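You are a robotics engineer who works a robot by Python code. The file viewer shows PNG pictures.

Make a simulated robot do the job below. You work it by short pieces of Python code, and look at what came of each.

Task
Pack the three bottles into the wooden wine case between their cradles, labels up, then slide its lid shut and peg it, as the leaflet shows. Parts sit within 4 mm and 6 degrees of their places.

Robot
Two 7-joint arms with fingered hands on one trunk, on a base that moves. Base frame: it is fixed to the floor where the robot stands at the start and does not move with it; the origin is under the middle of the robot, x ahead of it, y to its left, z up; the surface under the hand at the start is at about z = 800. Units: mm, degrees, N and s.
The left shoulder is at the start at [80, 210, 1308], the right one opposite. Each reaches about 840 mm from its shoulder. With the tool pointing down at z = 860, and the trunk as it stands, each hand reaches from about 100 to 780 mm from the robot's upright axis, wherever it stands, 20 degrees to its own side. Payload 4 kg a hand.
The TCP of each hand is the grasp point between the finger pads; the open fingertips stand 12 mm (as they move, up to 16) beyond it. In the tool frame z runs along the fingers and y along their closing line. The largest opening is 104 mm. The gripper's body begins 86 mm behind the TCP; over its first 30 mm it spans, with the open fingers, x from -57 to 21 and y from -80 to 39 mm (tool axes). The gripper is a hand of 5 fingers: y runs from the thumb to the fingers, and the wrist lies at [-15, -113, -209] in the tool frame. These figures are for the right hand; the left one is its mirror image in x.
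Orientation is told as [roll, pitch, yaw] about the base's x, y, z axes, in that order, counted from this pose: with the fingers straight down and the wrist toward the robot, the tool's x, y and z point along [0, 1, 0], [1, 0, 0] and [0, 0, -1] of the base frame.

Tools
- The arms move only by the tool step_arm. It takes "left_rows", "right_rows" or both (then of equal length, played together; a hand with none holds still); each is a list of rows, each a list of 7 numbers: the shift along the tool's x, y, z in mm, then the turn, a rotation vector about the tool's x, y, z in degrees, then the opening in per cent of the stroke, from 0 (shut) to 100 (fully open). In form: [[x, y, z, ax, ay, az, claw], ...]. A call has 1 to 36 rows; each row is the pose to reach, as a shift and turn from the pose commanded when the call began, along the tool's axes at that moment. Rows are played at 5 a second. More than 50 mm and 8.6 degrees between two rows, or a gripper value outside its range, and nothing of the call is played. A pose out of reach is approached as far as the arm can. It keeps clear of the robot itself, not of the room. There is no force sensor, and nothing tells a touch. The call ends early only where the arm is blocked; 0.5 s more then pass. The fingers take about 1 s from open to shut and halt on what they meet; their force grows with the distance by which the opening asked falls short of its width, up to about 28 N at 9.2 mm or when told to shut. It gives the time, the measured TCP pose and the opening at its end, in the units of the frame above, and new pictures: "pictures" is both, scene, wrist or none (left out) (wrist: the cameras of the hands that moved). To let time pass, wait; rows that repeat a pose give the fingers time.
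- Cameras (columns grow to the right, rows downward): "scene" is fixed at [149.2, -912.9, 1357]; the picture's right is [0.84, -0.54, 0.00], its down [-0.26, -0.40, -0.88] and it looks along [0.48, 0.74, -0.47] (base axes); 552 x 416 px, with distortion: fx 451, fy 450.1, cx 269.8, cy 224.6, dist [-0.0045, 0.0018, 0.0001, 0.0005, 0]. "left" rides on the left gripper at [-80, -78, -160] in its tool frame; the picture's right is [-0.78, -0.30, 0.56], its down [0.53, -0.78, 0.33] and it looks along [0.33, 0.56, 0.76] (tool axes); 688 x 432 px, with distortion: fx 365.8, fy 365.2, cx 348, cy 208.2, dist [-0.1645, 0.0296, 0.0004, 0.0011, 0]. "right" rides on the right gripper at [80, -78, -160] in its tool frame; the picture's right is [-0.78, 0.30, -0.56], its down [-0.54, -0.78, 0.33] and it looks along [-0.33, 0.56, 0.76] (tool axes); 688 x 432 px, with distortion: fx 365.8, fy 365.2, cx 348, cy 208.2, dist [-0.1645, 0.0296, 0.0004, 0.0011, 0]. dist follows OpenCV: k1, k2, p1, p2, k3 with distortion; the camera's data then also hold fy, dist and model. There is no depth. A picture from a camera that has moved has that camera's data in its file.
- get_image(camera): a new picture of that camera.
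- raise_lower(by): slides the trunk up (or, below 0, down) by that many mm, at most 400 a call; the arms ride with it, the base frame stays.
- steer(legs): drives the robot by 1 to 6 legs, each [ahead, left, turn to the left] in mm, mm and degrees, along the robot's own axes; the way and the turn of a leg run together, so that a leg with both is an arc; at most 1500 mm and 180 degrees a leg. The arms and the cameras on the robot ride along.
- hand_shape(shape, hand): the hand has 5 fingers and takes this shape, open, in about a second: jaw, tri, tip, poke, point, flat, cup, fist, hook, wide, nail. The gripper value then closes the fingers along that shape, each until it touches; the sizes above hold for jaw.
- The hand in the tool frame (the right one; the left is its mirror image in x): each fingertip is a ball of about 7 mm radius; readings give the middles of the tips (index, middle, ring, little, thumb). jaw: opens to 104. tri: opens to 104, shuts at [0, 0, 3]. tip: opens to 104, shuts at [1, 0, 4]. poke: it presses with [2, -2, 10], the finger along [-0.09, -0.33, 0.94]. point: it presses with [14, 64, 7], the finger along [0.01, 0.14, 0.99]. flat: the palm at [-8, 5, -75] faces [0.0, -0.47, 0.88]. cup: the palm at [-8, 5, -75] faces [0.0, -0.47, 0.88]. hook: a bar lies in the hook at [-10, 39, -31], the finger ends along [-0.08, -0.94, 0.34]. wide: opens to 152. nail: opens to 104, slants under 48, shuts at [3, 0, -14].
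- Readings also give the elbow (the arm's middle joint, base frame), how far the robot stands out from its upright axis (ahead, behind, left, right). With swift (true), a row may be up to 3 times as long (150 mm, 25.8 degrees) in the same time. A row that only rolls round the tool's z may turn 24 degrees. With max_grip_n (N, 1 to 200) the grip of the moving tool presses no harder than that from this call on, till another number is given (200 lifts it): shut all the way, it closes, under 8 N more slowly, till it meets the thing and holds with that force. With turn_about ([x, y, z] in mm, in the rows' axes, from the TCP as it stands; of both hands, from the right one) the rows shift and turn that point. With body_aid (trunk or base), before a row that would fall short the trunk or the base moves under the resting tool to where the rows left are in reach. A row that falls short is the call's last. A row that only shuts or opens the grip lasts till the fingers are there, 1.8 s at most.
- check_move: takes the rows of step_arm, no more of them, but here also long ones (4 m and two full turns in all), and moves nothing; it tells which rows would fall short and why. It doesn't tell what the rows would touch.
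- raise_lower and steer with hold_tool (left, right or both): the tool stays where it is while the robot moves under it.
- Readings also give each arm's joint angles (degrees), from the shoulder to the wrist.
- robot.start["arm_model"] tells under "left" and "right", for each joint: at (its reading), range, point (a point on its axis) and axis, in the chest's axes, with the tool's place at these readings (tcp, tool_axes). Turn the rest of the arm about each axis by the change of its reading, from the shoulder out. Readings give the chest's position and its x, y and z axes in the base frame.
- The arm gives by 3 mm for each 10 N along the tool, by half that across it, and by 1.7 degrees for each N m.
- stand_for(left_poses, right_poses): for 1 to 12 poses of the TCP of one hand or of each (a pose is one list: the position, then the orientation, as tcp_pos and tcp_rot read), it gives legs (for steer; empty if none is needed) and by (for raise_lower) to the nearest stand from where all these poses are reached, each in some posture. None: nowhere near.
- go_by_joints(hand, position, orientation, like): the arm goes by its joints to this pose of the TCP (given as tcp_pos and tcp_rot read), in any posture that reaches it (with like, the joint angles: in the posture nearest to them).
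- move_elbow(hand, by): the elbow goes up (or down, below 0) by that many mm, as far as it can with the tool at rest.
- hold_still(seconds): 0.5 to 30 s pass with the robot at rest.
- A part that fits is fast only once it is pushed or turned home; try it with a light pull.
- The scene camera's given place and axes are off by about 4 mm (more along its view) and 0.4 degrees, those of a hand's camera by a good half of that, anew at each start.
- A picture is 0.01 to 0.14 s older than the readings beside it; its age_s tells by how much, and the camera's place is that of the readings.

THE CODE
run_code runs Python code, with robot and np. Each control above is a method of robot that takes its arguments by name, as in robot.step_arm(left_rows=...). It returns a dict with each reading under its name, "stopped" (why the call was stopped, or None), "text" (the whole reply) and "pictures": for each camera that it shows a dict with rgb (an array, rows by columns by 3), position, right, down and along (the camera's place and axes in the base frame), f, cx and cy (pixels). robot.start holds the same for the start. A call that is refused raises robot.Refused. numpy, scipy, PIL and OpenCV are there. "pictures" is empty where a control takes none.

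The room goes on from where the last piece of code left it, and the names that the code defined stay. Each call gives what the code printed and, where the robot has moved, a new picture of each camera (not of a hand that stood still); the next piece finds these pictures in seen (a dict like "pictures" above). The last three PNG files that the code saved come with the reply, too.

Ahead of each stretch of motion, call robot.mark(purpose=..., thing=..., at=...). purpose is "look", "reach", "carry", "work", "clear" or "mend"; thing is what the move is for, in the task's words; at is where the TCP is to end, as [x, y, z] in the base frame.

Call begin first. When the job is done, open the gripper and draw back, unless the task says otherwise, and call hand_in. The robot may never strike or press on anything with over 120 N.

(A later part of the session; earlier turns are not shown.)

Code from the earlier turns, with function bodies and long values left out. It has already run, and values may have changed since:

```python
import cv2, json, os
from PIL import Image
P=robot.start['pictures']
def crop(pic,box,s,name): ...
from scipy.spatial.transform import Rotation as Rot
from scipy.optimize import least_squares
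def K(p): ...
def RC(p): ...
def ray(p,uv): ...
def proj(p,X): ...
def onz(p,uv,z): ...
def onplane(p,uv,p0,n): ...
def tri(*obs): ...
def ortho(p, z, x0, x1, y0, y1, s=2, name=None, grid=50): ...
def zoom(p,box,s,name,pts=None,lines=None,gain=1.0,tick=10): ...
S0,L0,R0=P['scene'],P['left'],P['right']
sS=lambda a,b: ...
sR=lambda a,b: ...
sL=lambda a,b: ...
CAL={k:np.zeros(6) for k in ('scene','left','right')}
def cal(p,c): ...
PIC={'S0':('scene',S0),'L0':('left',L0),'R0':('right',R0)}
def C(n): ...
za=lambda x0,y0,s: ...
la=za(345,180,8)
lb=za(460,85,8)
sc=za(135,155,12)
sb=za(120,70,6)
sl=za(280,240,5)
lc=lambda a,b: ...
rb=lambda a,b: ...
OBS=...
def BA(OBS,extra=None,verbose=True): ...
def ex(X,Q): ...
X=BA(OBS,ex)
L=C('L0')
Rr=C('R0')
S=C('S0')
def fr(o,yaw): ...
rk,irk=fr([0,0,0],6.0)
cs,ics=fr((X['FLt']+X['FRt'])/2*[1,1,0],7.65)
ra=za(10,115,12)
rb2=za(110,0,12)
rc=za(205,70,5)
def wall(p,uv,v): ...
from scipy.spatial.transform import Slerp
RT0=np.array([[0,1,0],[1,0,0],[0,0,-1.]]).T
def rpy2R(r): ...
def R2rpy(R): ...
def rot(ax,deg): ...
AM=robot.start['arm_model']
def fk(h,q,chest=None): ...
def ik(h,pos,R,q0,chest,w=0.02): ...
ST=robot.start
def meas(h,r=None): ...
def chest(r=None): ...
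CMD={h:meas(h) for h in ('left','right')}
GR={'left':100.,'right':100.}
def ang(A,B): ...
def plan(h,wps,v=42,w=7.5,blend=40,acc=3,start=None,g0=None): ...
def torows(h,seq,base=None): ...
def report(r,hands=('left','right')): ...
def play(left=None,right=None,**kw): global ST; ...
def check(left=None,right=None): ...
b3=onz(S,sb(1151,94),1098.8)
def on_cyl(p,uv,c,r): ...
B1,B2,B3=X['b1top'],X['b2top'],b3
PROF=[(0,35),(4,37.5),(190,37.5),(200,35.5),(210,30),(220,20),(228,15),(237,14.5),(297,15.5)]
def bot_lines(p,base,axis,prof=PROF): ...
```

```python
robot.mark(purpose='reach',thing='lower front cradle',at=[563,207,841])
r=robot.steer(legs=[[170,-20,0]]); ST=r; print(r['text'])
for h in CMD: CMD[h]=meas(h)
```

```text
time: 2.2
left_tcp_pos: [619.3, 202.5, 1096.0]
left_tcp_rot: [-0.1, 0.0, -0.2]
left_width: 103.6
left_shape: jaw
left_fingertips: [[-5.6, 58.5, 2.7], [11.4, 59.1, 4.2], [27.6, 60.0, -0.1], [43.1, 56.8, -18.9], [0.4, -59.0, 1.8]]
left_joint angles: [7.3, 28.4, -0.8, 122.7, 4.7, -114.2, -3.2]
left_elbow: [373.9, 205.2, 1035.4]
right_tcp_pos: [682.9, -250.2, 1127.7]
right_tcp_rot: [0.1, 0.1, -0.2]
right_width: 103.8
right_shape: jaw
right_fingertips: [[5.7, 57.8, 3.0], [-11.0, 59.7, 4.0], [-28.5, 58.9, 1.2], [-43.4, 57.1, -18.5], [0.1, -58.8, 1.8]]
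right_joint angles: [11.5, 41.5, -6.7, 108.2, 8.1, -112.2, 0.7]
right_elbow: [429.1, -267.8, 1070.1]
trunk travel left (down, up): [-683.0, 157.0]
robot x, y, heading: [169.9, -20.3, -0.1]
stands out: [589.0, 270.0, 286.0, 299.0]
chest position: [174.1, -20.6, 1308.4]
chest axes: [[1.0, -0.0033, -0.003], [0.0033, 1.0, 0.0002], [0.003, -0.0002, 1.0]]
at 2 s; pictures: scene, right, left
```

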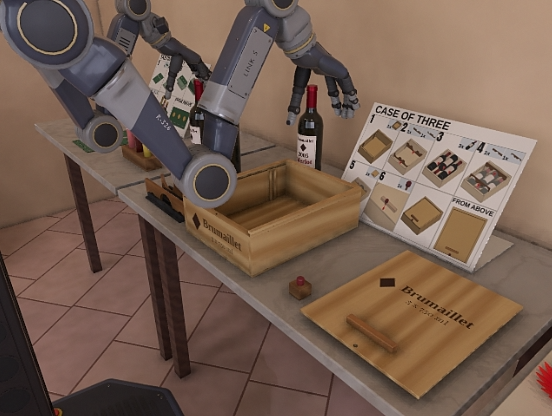

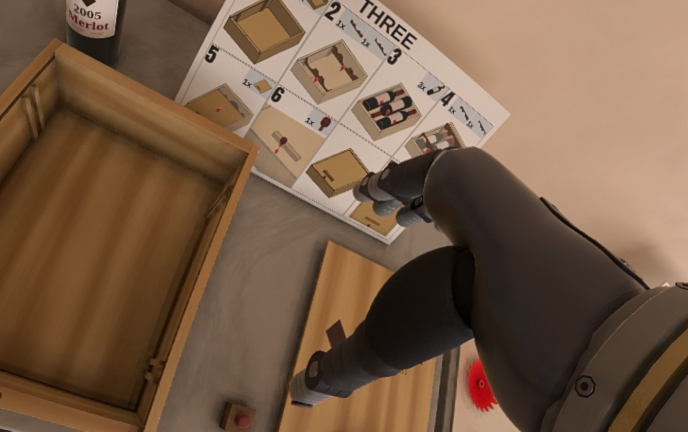

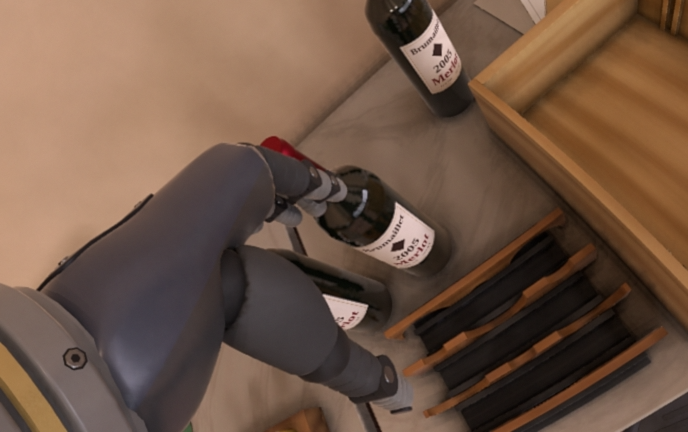

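```python
PIC['L1']=('left',seen['left']); PIC['R1']=('right',seen['right']); PIC['S1']=('scene',seen['scene'])
R1=C('R1'); L1=C('L1')
TR=tri((R1,(510,114)),(S,(537,139.5)))[0]; BRc=tri((R1,(389,243)),(S,(472.5,272.5)))[0]
TL=tri((R1,(357,3)),(S,(376,116)))
print(TR,BRc,TL)
ex_=rk(0,-1,0); ey_=(BRc-TR); Hh=np.linalg.norm(ey_); ey_/=Hh
def planeimg(p,o,ex_,ey_,w,h,s):
    A,B=np.meshgrid(np.arange(0,w,1/s),np.arange(0,h,1/s))
    uv=proj(p,o+np.outer(A.ravel(),ex_)+np.outer(B.ravel(),ey_)).astype(np.float32)
    return Image.fromarray(cv2.remap(p['rgb'],uv[:,0].reshape(A.shape),uv[:,1].reshape(A.shape),cv2.INTER_CUBIC))
planeimg(R1,TR-ex_*400,ex_,ey_,400,Hh,3.5).save('a.png')
zoom(R1,(0,20,280,432),3.2,'b.png',gain=1.6); zoom(L1,(370,190,688,432),4.2,'c.png',gain=1.3)
```

```text
[1084.4 -462.7 1069.5] [ 941.9 -480.7  807.2] (array([ 926.8, -177.6, 1094.3]), [19.6, 19.6])
at 2 s; pictures: a.png, b.png, c.png
```

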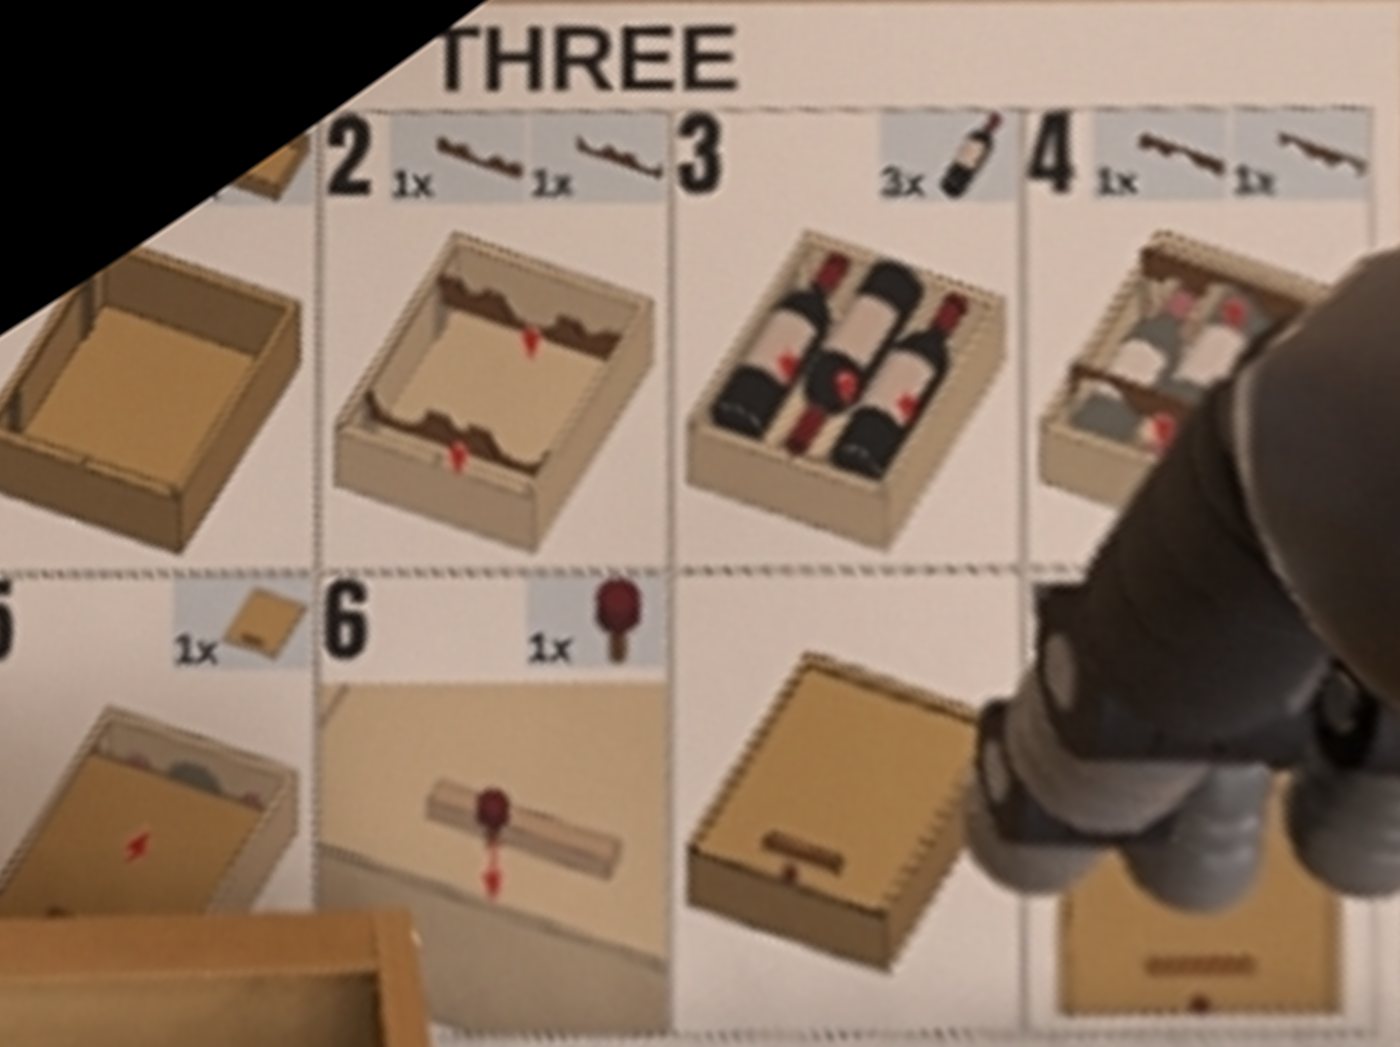

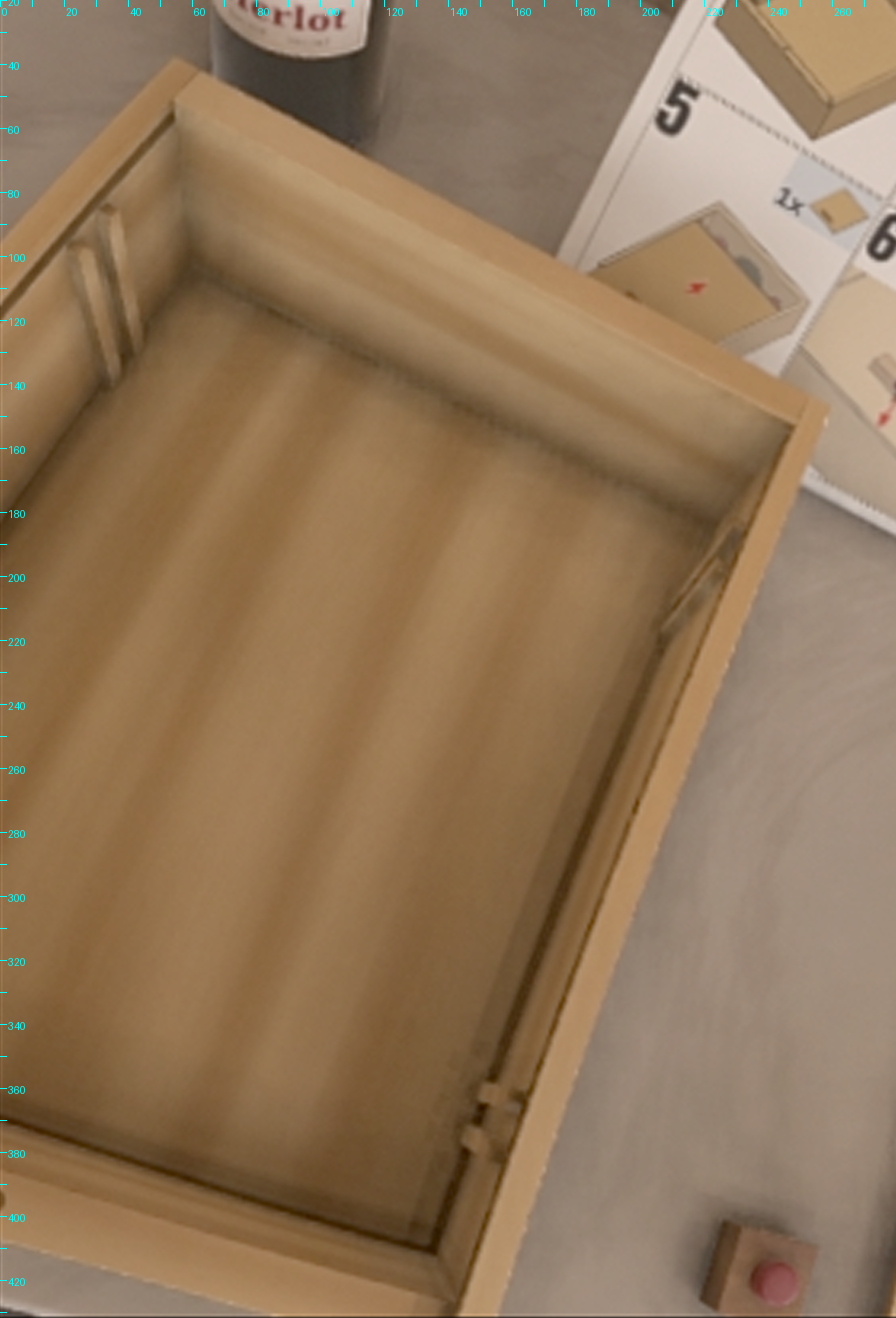

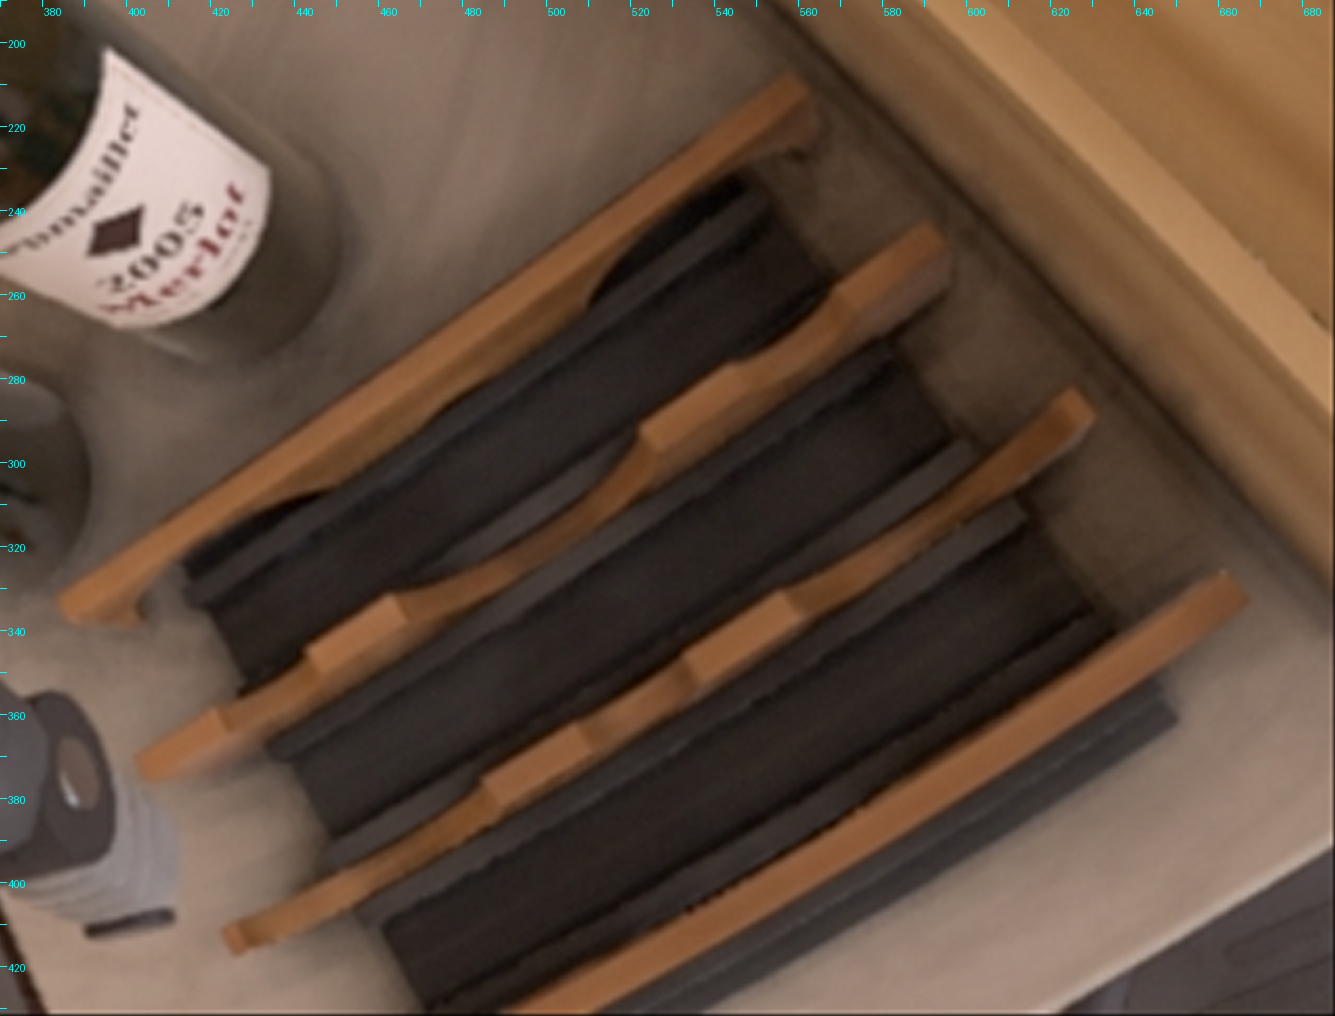

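```python
CAMT={}
for h in ('left','right'):
    p,R=meas(h); c=seen[h]; CAMT[h]=(R.T@(c['position']-p),RC(c)@R); print(h,CAMT[h][0],np.round(CAMT[h][1],4).tolist())
def vcam(h,p,R):
    c=dict(seen[h] if h in seen else P[h]); c['position']=p+R@CAMT[h][0]; c['right'],c['down'],c['along']=CAMT[h][1]@R.T; return cal(c,CAL[h])
slots=[cs(66,120,900),cs(272,120,900),cs(66,-120,900),cs(272,-120,900)]
for pos,rp in [((680,-340,1080),(25,0,20)),((680,-340,1090),(35,0,10)),((680,-330,1080),(30,-10,30)),((700,-320,1090),(40,0,20))]:
    R=rpy2R(rp); v=vcam('right',np.array(pos),R); q,e=ik('right',np.array(pos),R,ST['right_joint angles'],chest())
    print(pos,rp,v['position'],proj(v,slots).round().tolist(),q,round(e,1),fk('right',q,chest())[2][[3,5]])
```

```text
left [ -80.9  -76.6 -159. ] [[-0.7759, -0.2976, 0.5562], [0.5344, -0.7786, 0.3288], [0.3353, 0.5524, 0.7632]]
right [  81.2  -78.8 -158.8] [[-0.7754, 0.2947, -0.5585], [-0.5348, -0.7768, 0.3325], [-0.3359, 0.5565, 0.7599]]
(680, -340, 1080) (25, 0, 20) [ 602.2 -361.1 1261. ] [[20.0, 194.0], [146.0, 95.0], [163.0, 316.0], [284.0, 177.0]] [  26.2   44.9   12.2   79.5   38.5 -113.5  -27.9] 0.0 [[ 429.2 -315.  1082. ]
 [ 608.3 -474.6 1263.2]]
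(680, -340, 1090) (35, 0, 10) [ 605.2 -378.3 1269.4] [[40.0, 279.0], [136.0, 159.0], [196.0, 362.0], [282.0, 205.0]] [  25.7   43.5   17.5   80.5   40.8 -112.7  -17.4] 0.0 [[ 426.1 -309.6 1077.7]
 [ 591.2 -489.9 1252.7]]
(680, -330, 1080) (30, -10, 30) [ 588.8 -393.1 1244.2] [[72.0, 205.0], [203.0, 138.0], [179.0, 336.0], [320.0, 223.0]] [  26.6   45.5   16.7   71.9   48.  -115.   -38.3] 0.0 [[ 431.7 -316.  1084.4]
 [ 615.9 -502.7 1231.3]]
(700, -320, 1090) (40, 0, 20) [ 638.3 -385.3 1266.6] [[87.0, 270.0], [190.0, 163.0], [218.0, 373.0], [324.0, 223.0]] [  24.    49.7   17.9   66.8   42.9 -114.2  -22.8] 0.0 [[ 450.  -313.7 1099.6]
 [ 643.3 -495.9 1240.6]]
at 2 s; pictures: none, as the robot has not moved
```

```python
print(PIC['L0'][1]['position'],PIC['L1'][1]['position'],PIC['R0'][1]['position'],PIC['R1'][1]['position'])
pc2=rk(581.2,120.4+26,841); Rc2=rpy2R([0,0,6.4])
sl_=plan('left',[(pc2+[0,0,50],Rc2,26)])
sr_=plan('right',[((690,-330,1085),rpy2R([32,-5,25]),100)])
check(sl_,sr_)
robot.mark(purpose='reach',thing='lower front cradle',at=pc2.round().tolist())
r=play(sl_,sr_)
print(r['left_fingertips'])
```

```text
[ 370.7  144.1 1255.3] [ 542.4  122.1 1255.1] [ 433.1 -146.8 1286.8] [ 604.7 -169.  1286.8]
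8 rows: every row is in reach
left fingertips at the last pose, as now bent (base frame): [[619.0, 207.0, 889.0], [618.0, 224.0, 888.0], [618.0, 241.0, 892.0], [613.0, 256.0, 911.0], [502.0, 200.0, 890.0]]
right fingertips at the last pose, as now bent (base frame): [[738.0, -300.0, 1091.0], [746.0, -311.0, 1082.0], [753.0, -326.0, 1076.0], [760.0, -348.0, 1084.0], [635.0, -354.0, 1079.0]]
t 4.8 stopped None
left [560.  205.6 892.4] [0.1 0.1 6.5] w 28.6 err [-2.7 -0.7  1.4] [0.09, 0.11, 0.1] q [  7.1 -14.4  -1.1 116.2  -0.7 -65.    0.5] elb [158.6, 178.7, 1022.5]
right [ 689.7 -330.8 1084.6] [32.  -4.8 24.9] w 103.8 err [-0.3 -0.8 -0.4] [-0.08, 0.18, -0.1] q [  30.8   46.6    7.4   71.7   50.6 -111.8  -28.5] elb [423.9, -334.1, 1086.1]
[[-6.6, 20.4, 4.5], [11.3, 20.8, 3.9], [27.3, 20.6, -0.4], [42.6, 24.1, -11.5], [0.6, -21.8, 3.3]]
at 5 s; pictures: scene, right, left
```

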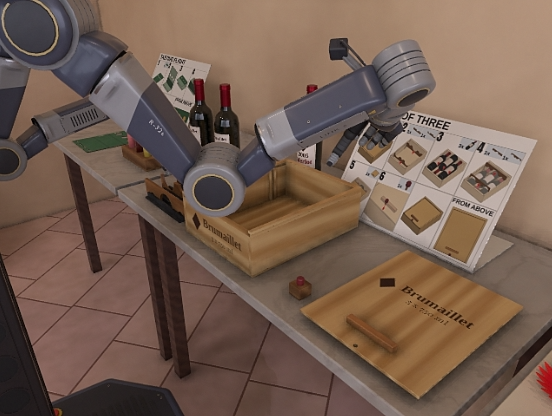

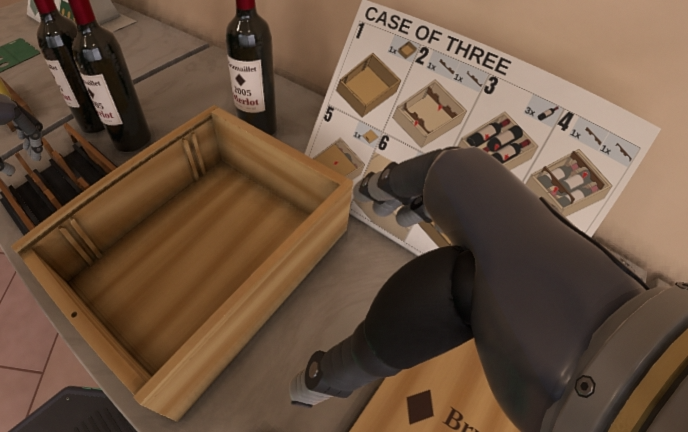

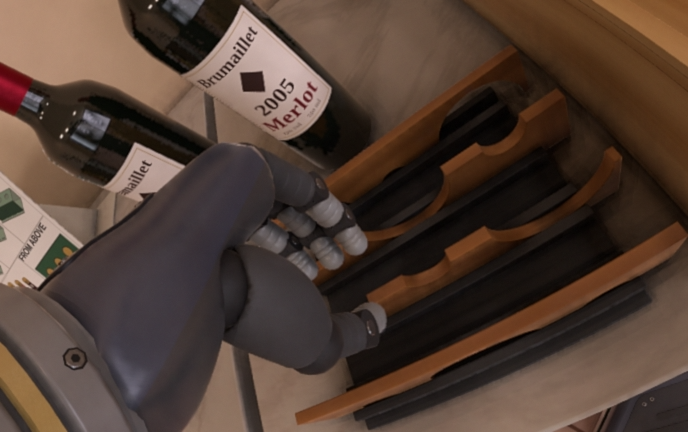

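```python
PAIRS={'left':[],'right':[]}
def keep(tag,hands=('left','right','scene')):
    for h in hands:
        if h in seen:
            n={'left':'L','right':'R','scene':'S'}[h]+tag; PIC[n]=(h,seen[h])
            if h!='scene':
                p,R=meas(h); c=seen[h]; e=(R.T@(c['position']-p),RC(c)@R)
                if not any(np.allclose(e[0],x[0]) for x in PAIRS[h]): PAIRS[h].append(e)
for h in PAIRS:
    PAIRS[h].append(CAMT[h]); p,R=meas(h,robot.start); c=P[h]; PAIRS[h].append((R.T@(c['position']-p),RC(c)@R))
keep('2')
def camT(h):
    t=np.mean([x[0] for x in PAIRS[h]],0); R=Rot.from_matrix([x[1] for x in PAIRS[h]]).mean().as_matrix()
    nom=np.array([-80 if h=='left' else 80,-78,-160.]); return np.clip(t,nom-.4,nom+.4),R
def tcp(h,c=None):
    c=c or seen[h]; t,Rc=camT(h); R=RC(c).T@Rc; return np.array(c['position'])-R@t,R
for h in PAIRS: print(h,[x[0].round(1).tolist() for x in PAIRS[h]],tcp(h)[0],R2rpy(tcp(h)[1]).round(2).tolist())
def cradle_prof(kind):
    # outline (v,z) with z=0 at the bottle axis side, body towards negative z
    rs=[38,15.5,38] if kind=='BsB' else [15.5,38,15.5]; pts=[(122,-45),(122,0)]
    for c,r_ in zip((80,0,-80),rs):
        t=np.linspace(0,np.pi,13); pts+=list(zip(c+r_*np.cos(t),-r_*np.sin(t)))
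    return np.array(pts+[(-122,0),(-122,-45),(122,-45)])
def cradle_lines(kind,o,R,upper=False):
    pr=cradle_prof(kind)*[1,-1 if upper else 1]
    return [np.array(o)+np.c_[np.full(len(pr),s),pr]@R.T for s in (-3.5,3.5)]
CASE=dict(x=522.8,y=-104.6,yaw=7.65,W=132.8,L=339.5,top=912.1,z0=802.2,ft=900.3,sf=66,sb=272)
def casefr(): return fr([CASE['x'],CASE['y'],0],CASE['yaw'])
def case_lines():
    c=CASE; f,_=casefr(); W,L_,t=c['W'],c['L'],c['top']
    Ls=[[(0,W,t),(L_,W,t),(L_,-W,t),(0,-W,t),(0,-122,t),(326,-122,t),(326,122,t),(0,122,t),(0,W,t),(0,W,c['z0']),(0,-W,c['z0']),(0,-W,t)],
        [(0,123,c['ft']),(0,-123,c['ft'])],[(15,123,c['ft']),(15,-123,c['ft'])]]
    for s in (c['sf'],c['sb']):
        for sg in (1,-1):
            for d in (-4.2,4.2): Ls.append([(s+d,sg*123,898),(s+d,sg*117,898),(s+d,sg*117,810)])
    return [f(np.array(l,float)) for l in Ls]
rkl=sum([cradle_lines(k,rk(u,120.5,z),rot('z',6.4),up) for k,u,z,up in (('sBs',531.3,806,1),('BsB',581.2,851,0),('sBs',631.4,851,0),('BsB',680.4,806,1))],[])
zoom(C('L2'),(280,30,688,432),3.2,'a.png',lines=rkl,gain=1.4); zoom(C('R2'),(0,90,370,432),3.6,'b.png',lines=case_lines()+rkl,gain=1.4)
zoom(C('R1'),(0,20,280,432),3.2,'c.png',lines=case_lines(),gain=1.6)
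```

```text
left [[-80.9, -76.6, -159.0], [-80.7, -77.7, -159.5], [-80.6, -75.0, -160.4]] [562.3 205.6 893. ] [0.11, 0.24, 6.46]
right [[81.2, -78.8, -158.8], [80.5, -80.0, -157.9], [81.4, -77.2, -158.9]] [ 690.2 -329.1 1084.6] [32.02, -4.78, 24.94]
at 5 s; pictures: a.png, b.png, c.png
```

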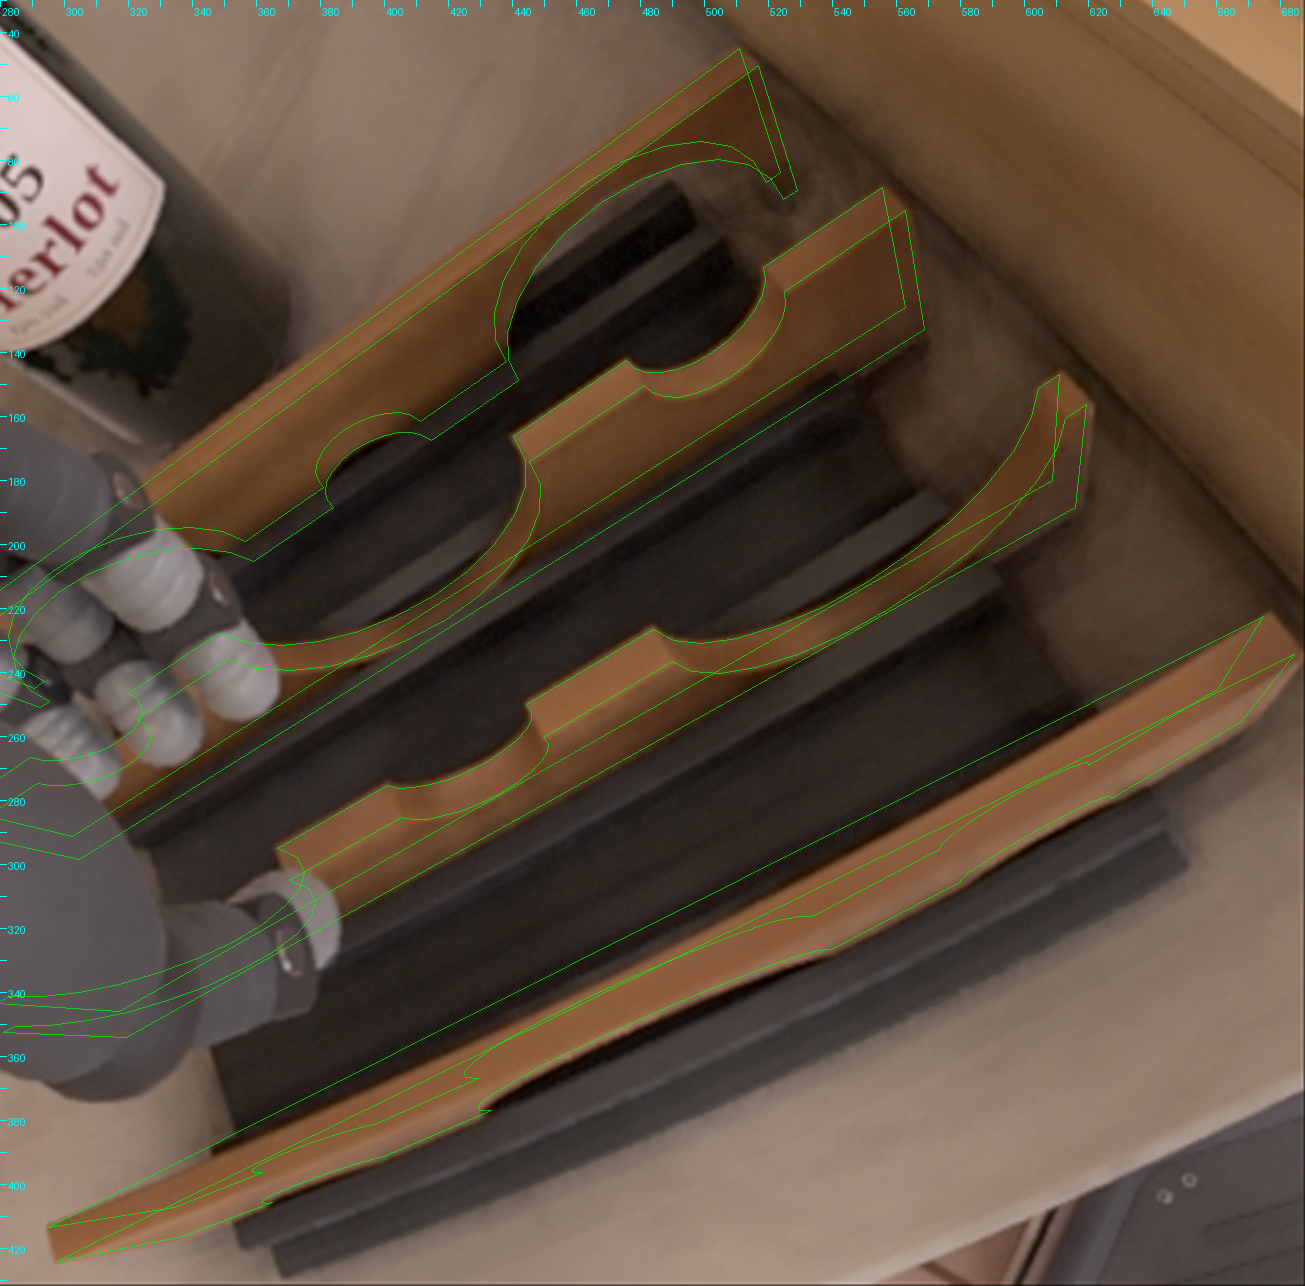

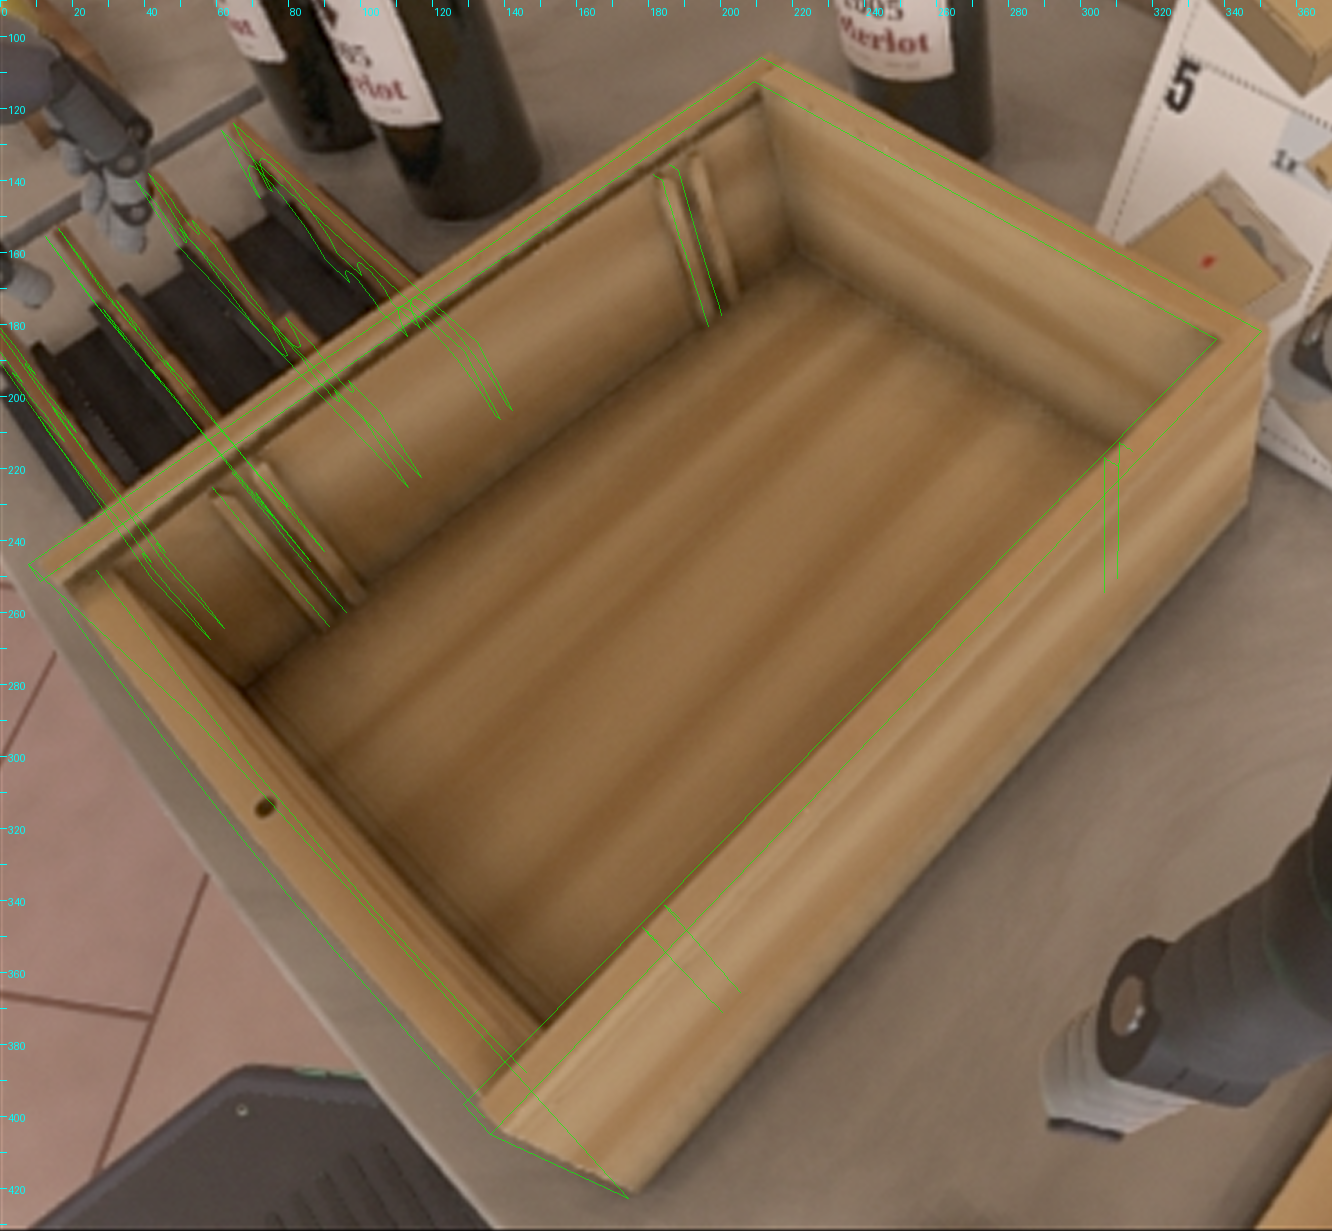

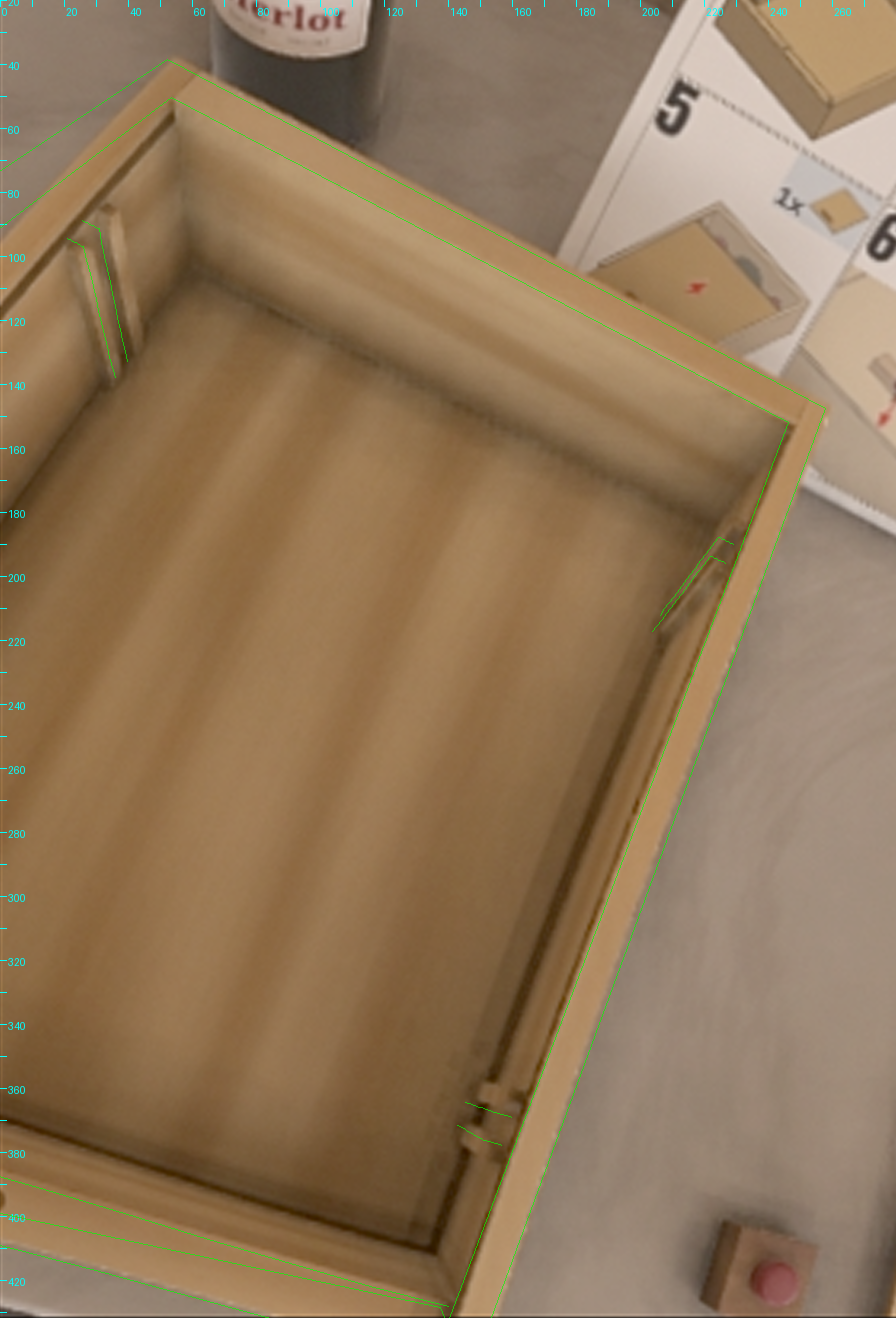

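```python
from scipy.ndimage import map_coordinates, gaussian_filter
def camT(h):
    return np.mean([x[0] for x in PAIRS[h]],0),Rot.from_matrix([x[1] for x in PAIRS[h]]).mean().as_matrix()
PAR=dict(x=522.8,y=-104.6,yaw=7.65,W=132.8,L=339.5,top=912.1,z0=802.2,ft=900.3,wi=122.,ub=326.,uf=15.,uh=7.5,
         ct=851.,cw=122.5,th=3.5,u1=531.3,u2=581.2,u3=631.4,u4=680.4,v1=120.5,v2=120.5,v3=120.5,v4=120.5,a1=6.4,a2=6.4,a3=6.4,a4=6.4,rb=38.,rs=15.5)
def segs(c):
    f,_=fr([c['x'],c['y'],0],c['yaw']); W,L_,t,z0,ft,wi=c['W'],c['L'],c['top'],c['z0'],c['ft'],c['wi']
    D={'oL':[(0,W,t),(L_,W,t)],'oR':[(0,-W,t),(L_,-W,t)],'oB':[(L_,W,t),(L_,-W,t)],'iL':[(0,wi,t),(c['ub'],wi,t)],'iR':[(0,-wi,t),(c['ub'],-wi,t)],
       'iB':[(c['ub'],wi,t),(c['ub'],-wi,t)],'fo':[(0,115,ft),(0,-115,ft)],'fi':[(c['uf'],115,ft),(c['uf'],-115,ft)],
       'bF':[(0,W,z0),(0,-W,z0)],'bL':[(0,W,z0),(L_,W,z0)],'bR':[(0,-W,z0),(L_,-W,z0)],
       'vFL':[(0,W,z0),(0,W,t)],'vFR':[(0,-W,z0),(0,-W,t)],'vBL':[(L_,W,z0),(L_,W,t)],'vBR':[(L_,-W,z0),(L_,-W,t)],'hole':[(c['uh'],0,ft),(c['uh'],0,ft)]}
    D={k:f(np.array(v,float)) for k,v in D.items()}
    for i in '1234':
        g,_=fr(rk(c['u'+i],c['v'+i],0),c['a'+i]); th,ct,cw=c['th'],c['ct'],c['cw']
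        lands={'1':[(cw,-cw)],'4':[(cw,-cw)],'2':[(80-c['rb'],c['rs']),(-c['rs'],c['rb']-80)],'3':[(cw,80+c['rs']),(80-c['rs'],c['rb']),(-c['rb'],c['rs']-80),(-80-c['rs'],-cw)]}[i]
        for j,(a,b) in enumerate(lands): D['c%sb%d'%(i,j)]=g(np.array([(th,a,ct),(th,b,ct)])); D['c%sf%d'%(i,j)]=g(np.array([(-th,a,ct),(-th,b,ct)]))
        D['c%sL'%i]=g(np.array([(th,cw,ct),(-th,cw,ct)])); D['c%sR'%i]=g(np.array([(th,-cw,ct),(-th,-cw,ct)]))
    return D
def lin(p):
    if '_lin' not in p: p['_lin']=gaussian_filter(p['rgb'].astype(float),(0.5,0.5,0))
    return p['_lin']
def handmask(p,cam):
    if cam=='scene': return np.zeros(p['rgb'].shape[:2],bool)
    m=np.zeros(p['rgb'].shape[:2],np.uint8); poly=np.array([(0,280),(140,190),(215,135),(280,140),(375,200),(375,260),(420,380),(420,420),(240,432),(0,432)])
    if cam=='right': poly=poly*[-1,1]+[700,0]
    cv2.fillPoly(m,[poly.astype(np.int32)],1); return m>0
def find_edge(p,A,B,rad=2.5,step=4,trim=0.08,mask=None,thr=4,q=None):
    q=q or p; uv=proj(q,np.linspace(A,B,30)); ok=(uv[:,0]>-9e3)
    n=int(np.clip(np.linalg.norm(np.diff(uv[ok],axis=0),axis=1).sum()/step,2,60)); ts=np.linspace(trim,1-trim,n)
    Pn=A+np.outer(ts,B-A); uv=proj(q,Pn); tg=proj(q,Pn+(B-A)*1e-3)-uv; tg/=np.linalg.norm(tg,axis=1)[:,None]+1e-12; nr=np.c_[-tg[:,1],tg[:,0]]
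    im=lin(p); H_,W_=im.shape[:2]; out=[]; d=np.arange(-rad-.5,rad+.51,.125)
    cc=(Pn-q['position'])@RC(q).T
    for t,u,g,nn,c_ in zip(ts,uv,tg,nr,cc):
        if not(5<u[0]<W_-6 and 5<u[1]<H_-6) or np.hypot(c_[0],c_[1])>1.6*c_[2]: continue
        if mask is not None and mask[int(u[1]),int(u[0])]: continue
        pts=u+d[:,None,None]*nn+np.array([-1.2,0,1.2])[None,:,None]*g
        pr=np.stack([map_coordinates(im[...,k],[pts[...,1],pts[...,0]],order=1).mean(1) for k in range(3)],1)
        gm=np.linalg.norm(pr[8:]-pr[:-8],axis=1); dd=d[4:-4]; i=gm.argmax()
        if i in(0,len(gm)-1) or gm[i]<thr: continue
        w=np.clip(gm-0.7*gm[i],0,None)*(np.abs(dd-dd[i])<1.3); o=(w@dd)/w.sum(); out.append((t,u+o*nn,nn,o))
    if len(out)>3:
        o=np.array([x[3] for x in out]); tt=np.array([x[0] for x in out])
        s=least_squares(lambda a:a[0]+a[1]*(tt-tt.mean())-o,[np.median(o),0],loss='cauchy',f_scale=.25); out=[x for x,e in zip(out,s.fun) if abs(e)<.6]
    return out
cb=['c1b0','c2b0','c2b1','c3b0','c3b1','c3b2','c3b3','c4b0']
VIS={'L0':['oL','iL','fi','bF','bL','vFL','vBL','c1L','c1R','c4L','c4R','c3L','c3R']+cb,
     'L1':['oL','iL','oB','bL','vBL','c1f0','c1R','c2L','c2R','c3L','c3R','c4L','c4R']+cb,
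     'L2':['c1L','c1R','c2R','c3R','c4R','c1b0','c2b0','c2b1','c3b2','c3b3','c4b0','oL'],
     'R0':['oL','oR','oB','iR','fi','bF','vFR','vFL'],'R1':['oL','oR','oB','iR','fi','fo'],
     'R2':['oL','oB','iR','fo','vBR','bR','vFR'],'S0':['oL','oB','vFL','vBR','bF','bR']}
PTS=[('R0','hole',sR(502,440)),('S0','hole',sc(973,700)),('R2','hole',(265/3.6,90+807/3.6))]
OBS['b2dia']+=[('L1',(370+115/4.2,190+230/4.2))]
del OBS['c1'],OBS['c2'],OBS['c3'],OBS['c4'],OBS['FLb'],OBS['FRb'],OBS['FLt'],OBS['FRt'],OBS['BLt'],OBS['BRt'],OBS['hole']
def blob(n,uv,r=8,dark=True):
    g=PIC[n][1]['rgb'].astype(float).mean(2); x,y=int(round(uv[0])),int(round(uv[1])); w=g[max(y-r,0):y+r+1,max(x-r,0):x+r+1]
    bg=np.median(np.r_[w[0],w[-1],w[:,0],w[:,-1]]); m=np.clip((bg-w)/(bg-w.min())*1.6-.3,0,1)
    k,lab=cv2.connectedComponents((m>0).astype(np.uint8)); m=m*(lab==lab[y-max(y-r,0),x-max(x-r,0)])
    yy,xx=np.mgrid[:w.shape[0],:w.shape[1]]; return (max(x-r,0)+(m*xx).sum()/m.sum(),max(y-r,0)+(m*yy).sum()/m.sum())
PTS=[(n,k,blob(n,uv,5)) for n,k,uv in PTS]; print(PTS)
OBS['b2dia']=[('S0',sb(586,450)),('L0',blob('L0',lc(766,494),9)),('L1',blob('L1',(397.4,244.8),9)),('L2',blob('L2',(252,81),16))]
OBS['b3dia']=[('S0',blob('S0',sb(1097,462),4)),('L1',blob('L1',(438,49),9)),('R2',blob('R2',(240,78),6))]
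OBS['liddia']=[('S0',blob('S0',sl(535,211),11)),('R0',blob('R0',(377,245.5),15)),('R2',blob('R2',(420,407),23))]
SIG={'scene':np.array([3,3,5,.3,.3,.3]),'left':np.array([1.5,1.5,2.5,.17,.17,.17]),'right':np.array([1.5,1.5,2.5,.17,.17,.17])}
DP={}
def C(n): return cal(PIC[n][1],CAL[PIC[n][0]]+DP.get(n,0))
def BA2(free,rad=2.5,verbose=True,psig=(.25,.25,.25,.03,.03,.03)):
    D=segs(PAR); E=[]
    for n,ks in VIS.items():
        cam,p=PIC[n]; m=handmask(p,cam); q=C(n)
        for k in ks:
            o=find_edge(p,*D[k],rad=rad,mask=m,q=q,trim=.25 if k[0]=='c' and k[-1] in 'LR' else .08)
            if o: E.append((n,k,np.array([x[0] for x in o]),np.array([x[1] for x in o]),np.array([x[2] for x in o])))
    names=list(OBS); X0=np.array([tri(*[(C(n),uv) for n,uv in OBS[k]])[0] for k in names]); cams=list(CAL)
    pics=sorted({n for n in VIS}|{n for k in OBS for n,_ in OBS[k]}|{n for n,_,_ in PTS}); mov=[n for n in pics if PIC[n][0]!='scene']
    nf=len(free); P0=np.array([PAR[k] for k in free]); psig=np.array(psig)
    def unpack(x):
        c=dict(PAR); c.update(zip(free,x[18:18+nf])); cs_={k:x[6*i:6*i+6] for i,k in enumerate(cams)}
        dp=dict(zip(mov,x[18+nf:18+nf+6*len(mov)].reshape(-1,6))); return c,cs_,dp,x[18+nf+6*len(mov):].reshape(-1,3)
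    def eres(e,Q,D):
        n,k,t,uv,nr=e; A,B=D[k]; return ((proj(Q[n],A+np.outer(t,B-A))-uv)*nr).sum(1)
    def res(x):
        c,cs_,dp,Xp=unpack(x); D=segs(c); Q={n:cal(PIC[n][1],cs_[PIC[n][0]]+dp.get(n,0)) for n in pics}
        r=[cs_[k]/SIG[k] for k in cams]+[dp[n]/psig for n in mov]+[(x[18:18+nf]-P0)/10]
        for e in E: r.append(eres(e,Q,D)/(0.3*np.sqrt(max(1,len(e[2])/3))))
        for n,k,uv in PTS: r.append((proj(Q[n],D[k][0])[0]-uv)/.35)
        for k,Xk in zip(names,Xp):
            for n,uv in OBS[k]: r.append((proj(Q[n],Xk)[0]-uv)/0.4)
        return np.concatenate(r)
    s=least_squares(res,np.concatenate([CAL[k] for k in cams]+[P0]+[DP.get(n,np.zeros(6)) for n in mov]+[X0.ravel()]),loss='soft_l1',f_scale=1.5,max_nfev=25)
    c,cs_,dp,Xp=unpack(s.x); PAR.update(c); CAL.update({k:v.copy() for k,v in cs_.items()}); DP.update({k:v.copy() for k,v in dp.items()}); X.update(zip(names,Xp))
    if verbose:
        sd=np.sqrt(np.diag(np.linalg.inv(s.jac.T@s.jac)))
        for i,k in enumerate(cams): print(k,np.round(CAL[k],2).tolist(),'sd',sd[6*i:6*i+6].round(2).tolist())
        print({k:(round(float(PAR[k]),2),round(float(sd[18+i]),2)) for i,k in enumerate(free)})
        Q={n:C(n) for n in pics}; D=segs(PAR)
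        for n in VIS: print(n,np.round(DP.get(n,0),2).tolist(),[(e[1],len(e[2]),round(float(eres(e,Q,D).mean()),1)) for e in E if e[0]==n])
        print([(n,k,(proj(Q[n],D[k][0])[0]-uv).round(1).tolist()) for n,k,uv in PTS])
        for k in names: print(k,X[k],[(n,np.round(proj(Q[n],X[k])[0]-uv,1).tolist()) for n,uv in OBS[k]])
FREE=[k for k in PAR if k not in('rb','rs','ub')]
BA2(FREE,3.2,False); BA2(FREE,2.0)
```

```text
[('R0', 'hole', (np.float64(125.5074179366485), np.float64(239.9866710164515))), ('S0', 'hole', (np.float64(217.86147611986317), np.float64(210.01026265948232))), ('R2', 'hole', (np.float64(73.6785172996146), np.float64(314.19574113367685)))]
scene [-1.38, 3.89, 2.43, 0.37, -0.06, -0.17] sd [2.23, 2.62, 1.97, 0.13, 0.11, 0.11]
left [-0.01, -0.67, 2.92, -0.14, 0.09, -0.21] sd [1.02, 1.14, 0.9, 0.07, 0.08, 0.09]
right [-1.79, -2.43, -3.3, 0.25, -0.05, -0.11] sd [1.0, 1.21, 0.88, 0.09, 0.09, 0.08]
{'x': (523.23, 1.08), 'y': (-103.2, 0.63), 'yaw': (7.37, 0.09), 'W': (133.17, 0.24), 'L': (341.1, 0.57), 'top': (911.49, 1.01), 'z0': (803.62, 1.11), 'ft': (898.47, 1.06), 'wi': (123.19, 0.24), 'uf': (15.67, 0.16), 'uh': (8.01, 0.29), 'ct': (851.87, 1.16), 'cw': (122.1, 0.24), 'th': (4.21, 0.09), 'u1': (532.6, 1.16), 'u2': (582.35, 1.18), 'u3': (632.11, 1.19), 'u4': (681.52, 1.23), 'v1': (121.74, 0.81), 'v2': (121.84, 0.8), 'v3': (121.98, 0.79), 'v4': (121.92, 0.79), 'a1': (6.13, 0.13), 'a2': (6.12, 0.16), 'a3': (6.07, 0.12), 'a4': (5.92, 0.17)}
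L0 [0.26, -0.0, -0.03, 0.02, -0.02, 0.01] [('oL', 60, 0.1), ('iL', 59, 0.1), ('fi', 21, -0.0), ('bF', 23, -0.1), ('bL', 42, -0.5), ('vFL', 10, 0.2), ('vBL', 11, 0.2), ('c1L', 2, -0.0), ('c1R', 2, -0.0), ('c4R', 2, 0.2), ('c3R', 2, -0.1), ('c1b0', 54, -0.1), ('c2b0', 5, -0.0), ('c2b1', 5, -0.1), ('c3b0', 2, -0.2), ('c3b1', 5, 0.2), ('c3b2', 5, 0.1), ('c3b3', 5, -0.1), ('c4b0', 42, 0.1)]
L1 [-0.36, -0.25, -0.17, -0.04, 0.03, -0.02] [('oL', 55, 0.1), ('iL', 52, 0.1), ('oB', 28, -0.2), ('bL', 56, -0.4), ('vBL', 12, 0.2), ('c1f0', 41, 0.0), ('c1R', 2, -0.1), ('c2L', 2, 0.0), ('c2R', 2, 0.0), ('c3R', 2, 0.0), ('c4R', 2, 0.1), ('c1b0', 42, 0.2), ('c2b0', 6, -0.0), ('c2b1', 6, -0.0), ('c3b0', 2, -0.4), ('c3b1', 5, 0.1), ('c3b2', 6, 0.1), ('c3b3', 6, -0.1), ('c4b0', 51, -0.1)]
L2 [0.05, 0.22, 0.26, 0.01, -0.0, 0.01] [('c1R', 2, 0.0), ('c2R', 3, -0.0), ('c3R', 3, 0.0), ('c4R', 2, -0.2), ('c1b0', 38, -0.1), ('c2b0', 4, 0.0), ('c2b1', 11, 0.1), ('c3b2', 10, 0.1), ('c3b3', 11, -0.1), ('c4b0', 40, 0.1), ('oL', 9, -0.1)]
R0 [0.51, -0.4, 0.16, -0.03, -0.08, -0.01] [('oL', 53, 0.1), ('oR', 56, -0.1), ('oB', 33, 0.0), ('iR', 55, 0.2), ('fi', 57, -0.1), ('bF', 55, -0.1), ('vFR', 7, 0.0), ('vFL', 4, -0.1)]
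R1 [-0.16, -0.01, -0.11, -0.0, 0.02, -0.0] [('oL', 12, -0.1), ('oR', 60, -0.1), ('oB', 57, 0.1), ('iR', 60, 0.1), ('fi', 29, 0.1), ('fo', 16, -0.1)]
R2 [-0.23, 0.32, -0.06, 0.05, 0.02, 0.01] [('oL', 60, 0.2), ('oB', 39, -0.0), ('iR', 60, -0.1), ('fo', 43, 0.0), ('bR', 54, -0.1), ('vFR', 10, -0.1)]
S0 0 [('oL', 26, 0.1), ('oB', 14, 0.0), ('vFL', 9, -0.1), ('vBR', 8, -0.0), ('bF', 17, -0.2), ('bR', 25, -0.1)]
[('R0', 'hole', [0.0, -0.3]), ('S0', 'hole', [-1.6, 3.3]), ('R2', 'hole', [-0.0, -0.1])]
dia [513.3 -26.4 850.7] [('S0', [0.1, 0.3]), ('R0', [-0.1, -0.1]), ('L0', [0.1, -0.1])]
peg [ 591.4 -335.4  839.4] [('S0', [-0.1, 0.0]), ('R0', [0.1, -0.0])]
rackFL [487.5 273.5 802.4] [('S0', [-0.0, 0.0]), ('L0', [-0.0, -0.0])]
rackFR [508.6  75.8 802.3] [('S0', [-0.0, 0.0]), ('L0', [-0.0, -0.0])]
b2top [ 741.8  234.1 1098.4] [('S0', [0.0, -0.1]), ('L0', [0.0, 0.0])]
b1top [ 712.6  342.  1098. ] [('S0', [0.1, -0.5]), ('L0', [0.1, 0.1])]
b2dia [705.9 226.8 931.5] [('S0', [0.1, -0.0]), ('L0', [0.1, 0.0]), ('L1', [0.1, -0.2]), ('L2', [-0.1, 0.1])]
liddia [ 741.1 -423.5  823.4] [('S0', [0.0, 0.0]), ('R0', [0.1, -0.0]), ('R2', [-0.1, 0.0])]
b3dia [900.2  76.  931.2] [('S0', [0.1, 0.2]), ('L1', [-0.1, -0.1]), ('R2', [-0.1, 0.0])]
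at 5 s; pictures: none, as the robot has not moved
```

```python
PTS[1]=('S0','hole',sc(973,700)); BA2(FREE,2.0,False); print({k:round(float(v),2) for k,v in PAR.items()})
def off(h):
    p,R=tcp(h); return p-CMD[h][0],R@CMD[h][1].T
OFF={h:off(h) for h in CMD}; print(OFF['left'][0],Rot.from_matrix(OFF['left'][1]).as_rotvec(degrees=True).round(2).tolist())
def aim(h,p,R,*a): return (np.array(p,float)-OFF[h][0],OFF[h][1].T@R)+tuple(a)
pc2=rk(PAR['u2'],PAR['v2']+26,PAR['ct']-11); Rc2=rpy2R([0,0,PAR['a2']])
s=plan('left',[aim('left',pc2,Rc2,22,20)],blend=20); s+=[(s[-1][0],s[-1][1],0)]
r=play(s,max_grip_n=18); print(r['left_fingertips'],pc2)
```

```text
{'x': 523.13, 'y': -103.14, 'yaw': 7.35, 'W': 133.15, 'L': 341.07, 'top': 911.45, 'z0': 803.63, 'ft': 898.22, 'wi': 123.17, 'ub': 326.0, 'uf': 15.7, 'uh': 7.87, 'ct': 851.84, 'cw': 122.09, 'th': 4.21, 'u1': 532.59, 'u2': 582.34, 'u3': 632.09, 'u4': 681.51, 'v1': 121.77, 'v2': 121.87, 'v3': 121.99, 'v4': 121.91, 'a1': 6.11, 'a2': 6.1, 'a3': 6.05, 'a4': 5.9, 'rb': 38.0, 'rs': 15.5}
[-1.6 -0.5  2. ] [0.08, 0.25, 0.06]
t 8.3 stopped None
left [564.1 208.5 840.6] [ 0.3 -0.3  5.9] w 2.5 err [-1.2  0.1  1.8] [0.41, -0.02, -0.13] q [  7.1 -16.3  -0.3 107.2   0.3 -53.5  -0.9] elb [149.5, 175.6, 1024.7]
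[[-5.0, 8.7, 4.4], [11.3, 10.0, 4.4], [26.9, 2.9, 0.1], [41.6, 5.7, -11.8], [0.5, -8.5, 3.0]] [563.7 207.9 840.8]
at 8 s; pictures: scene, left
```

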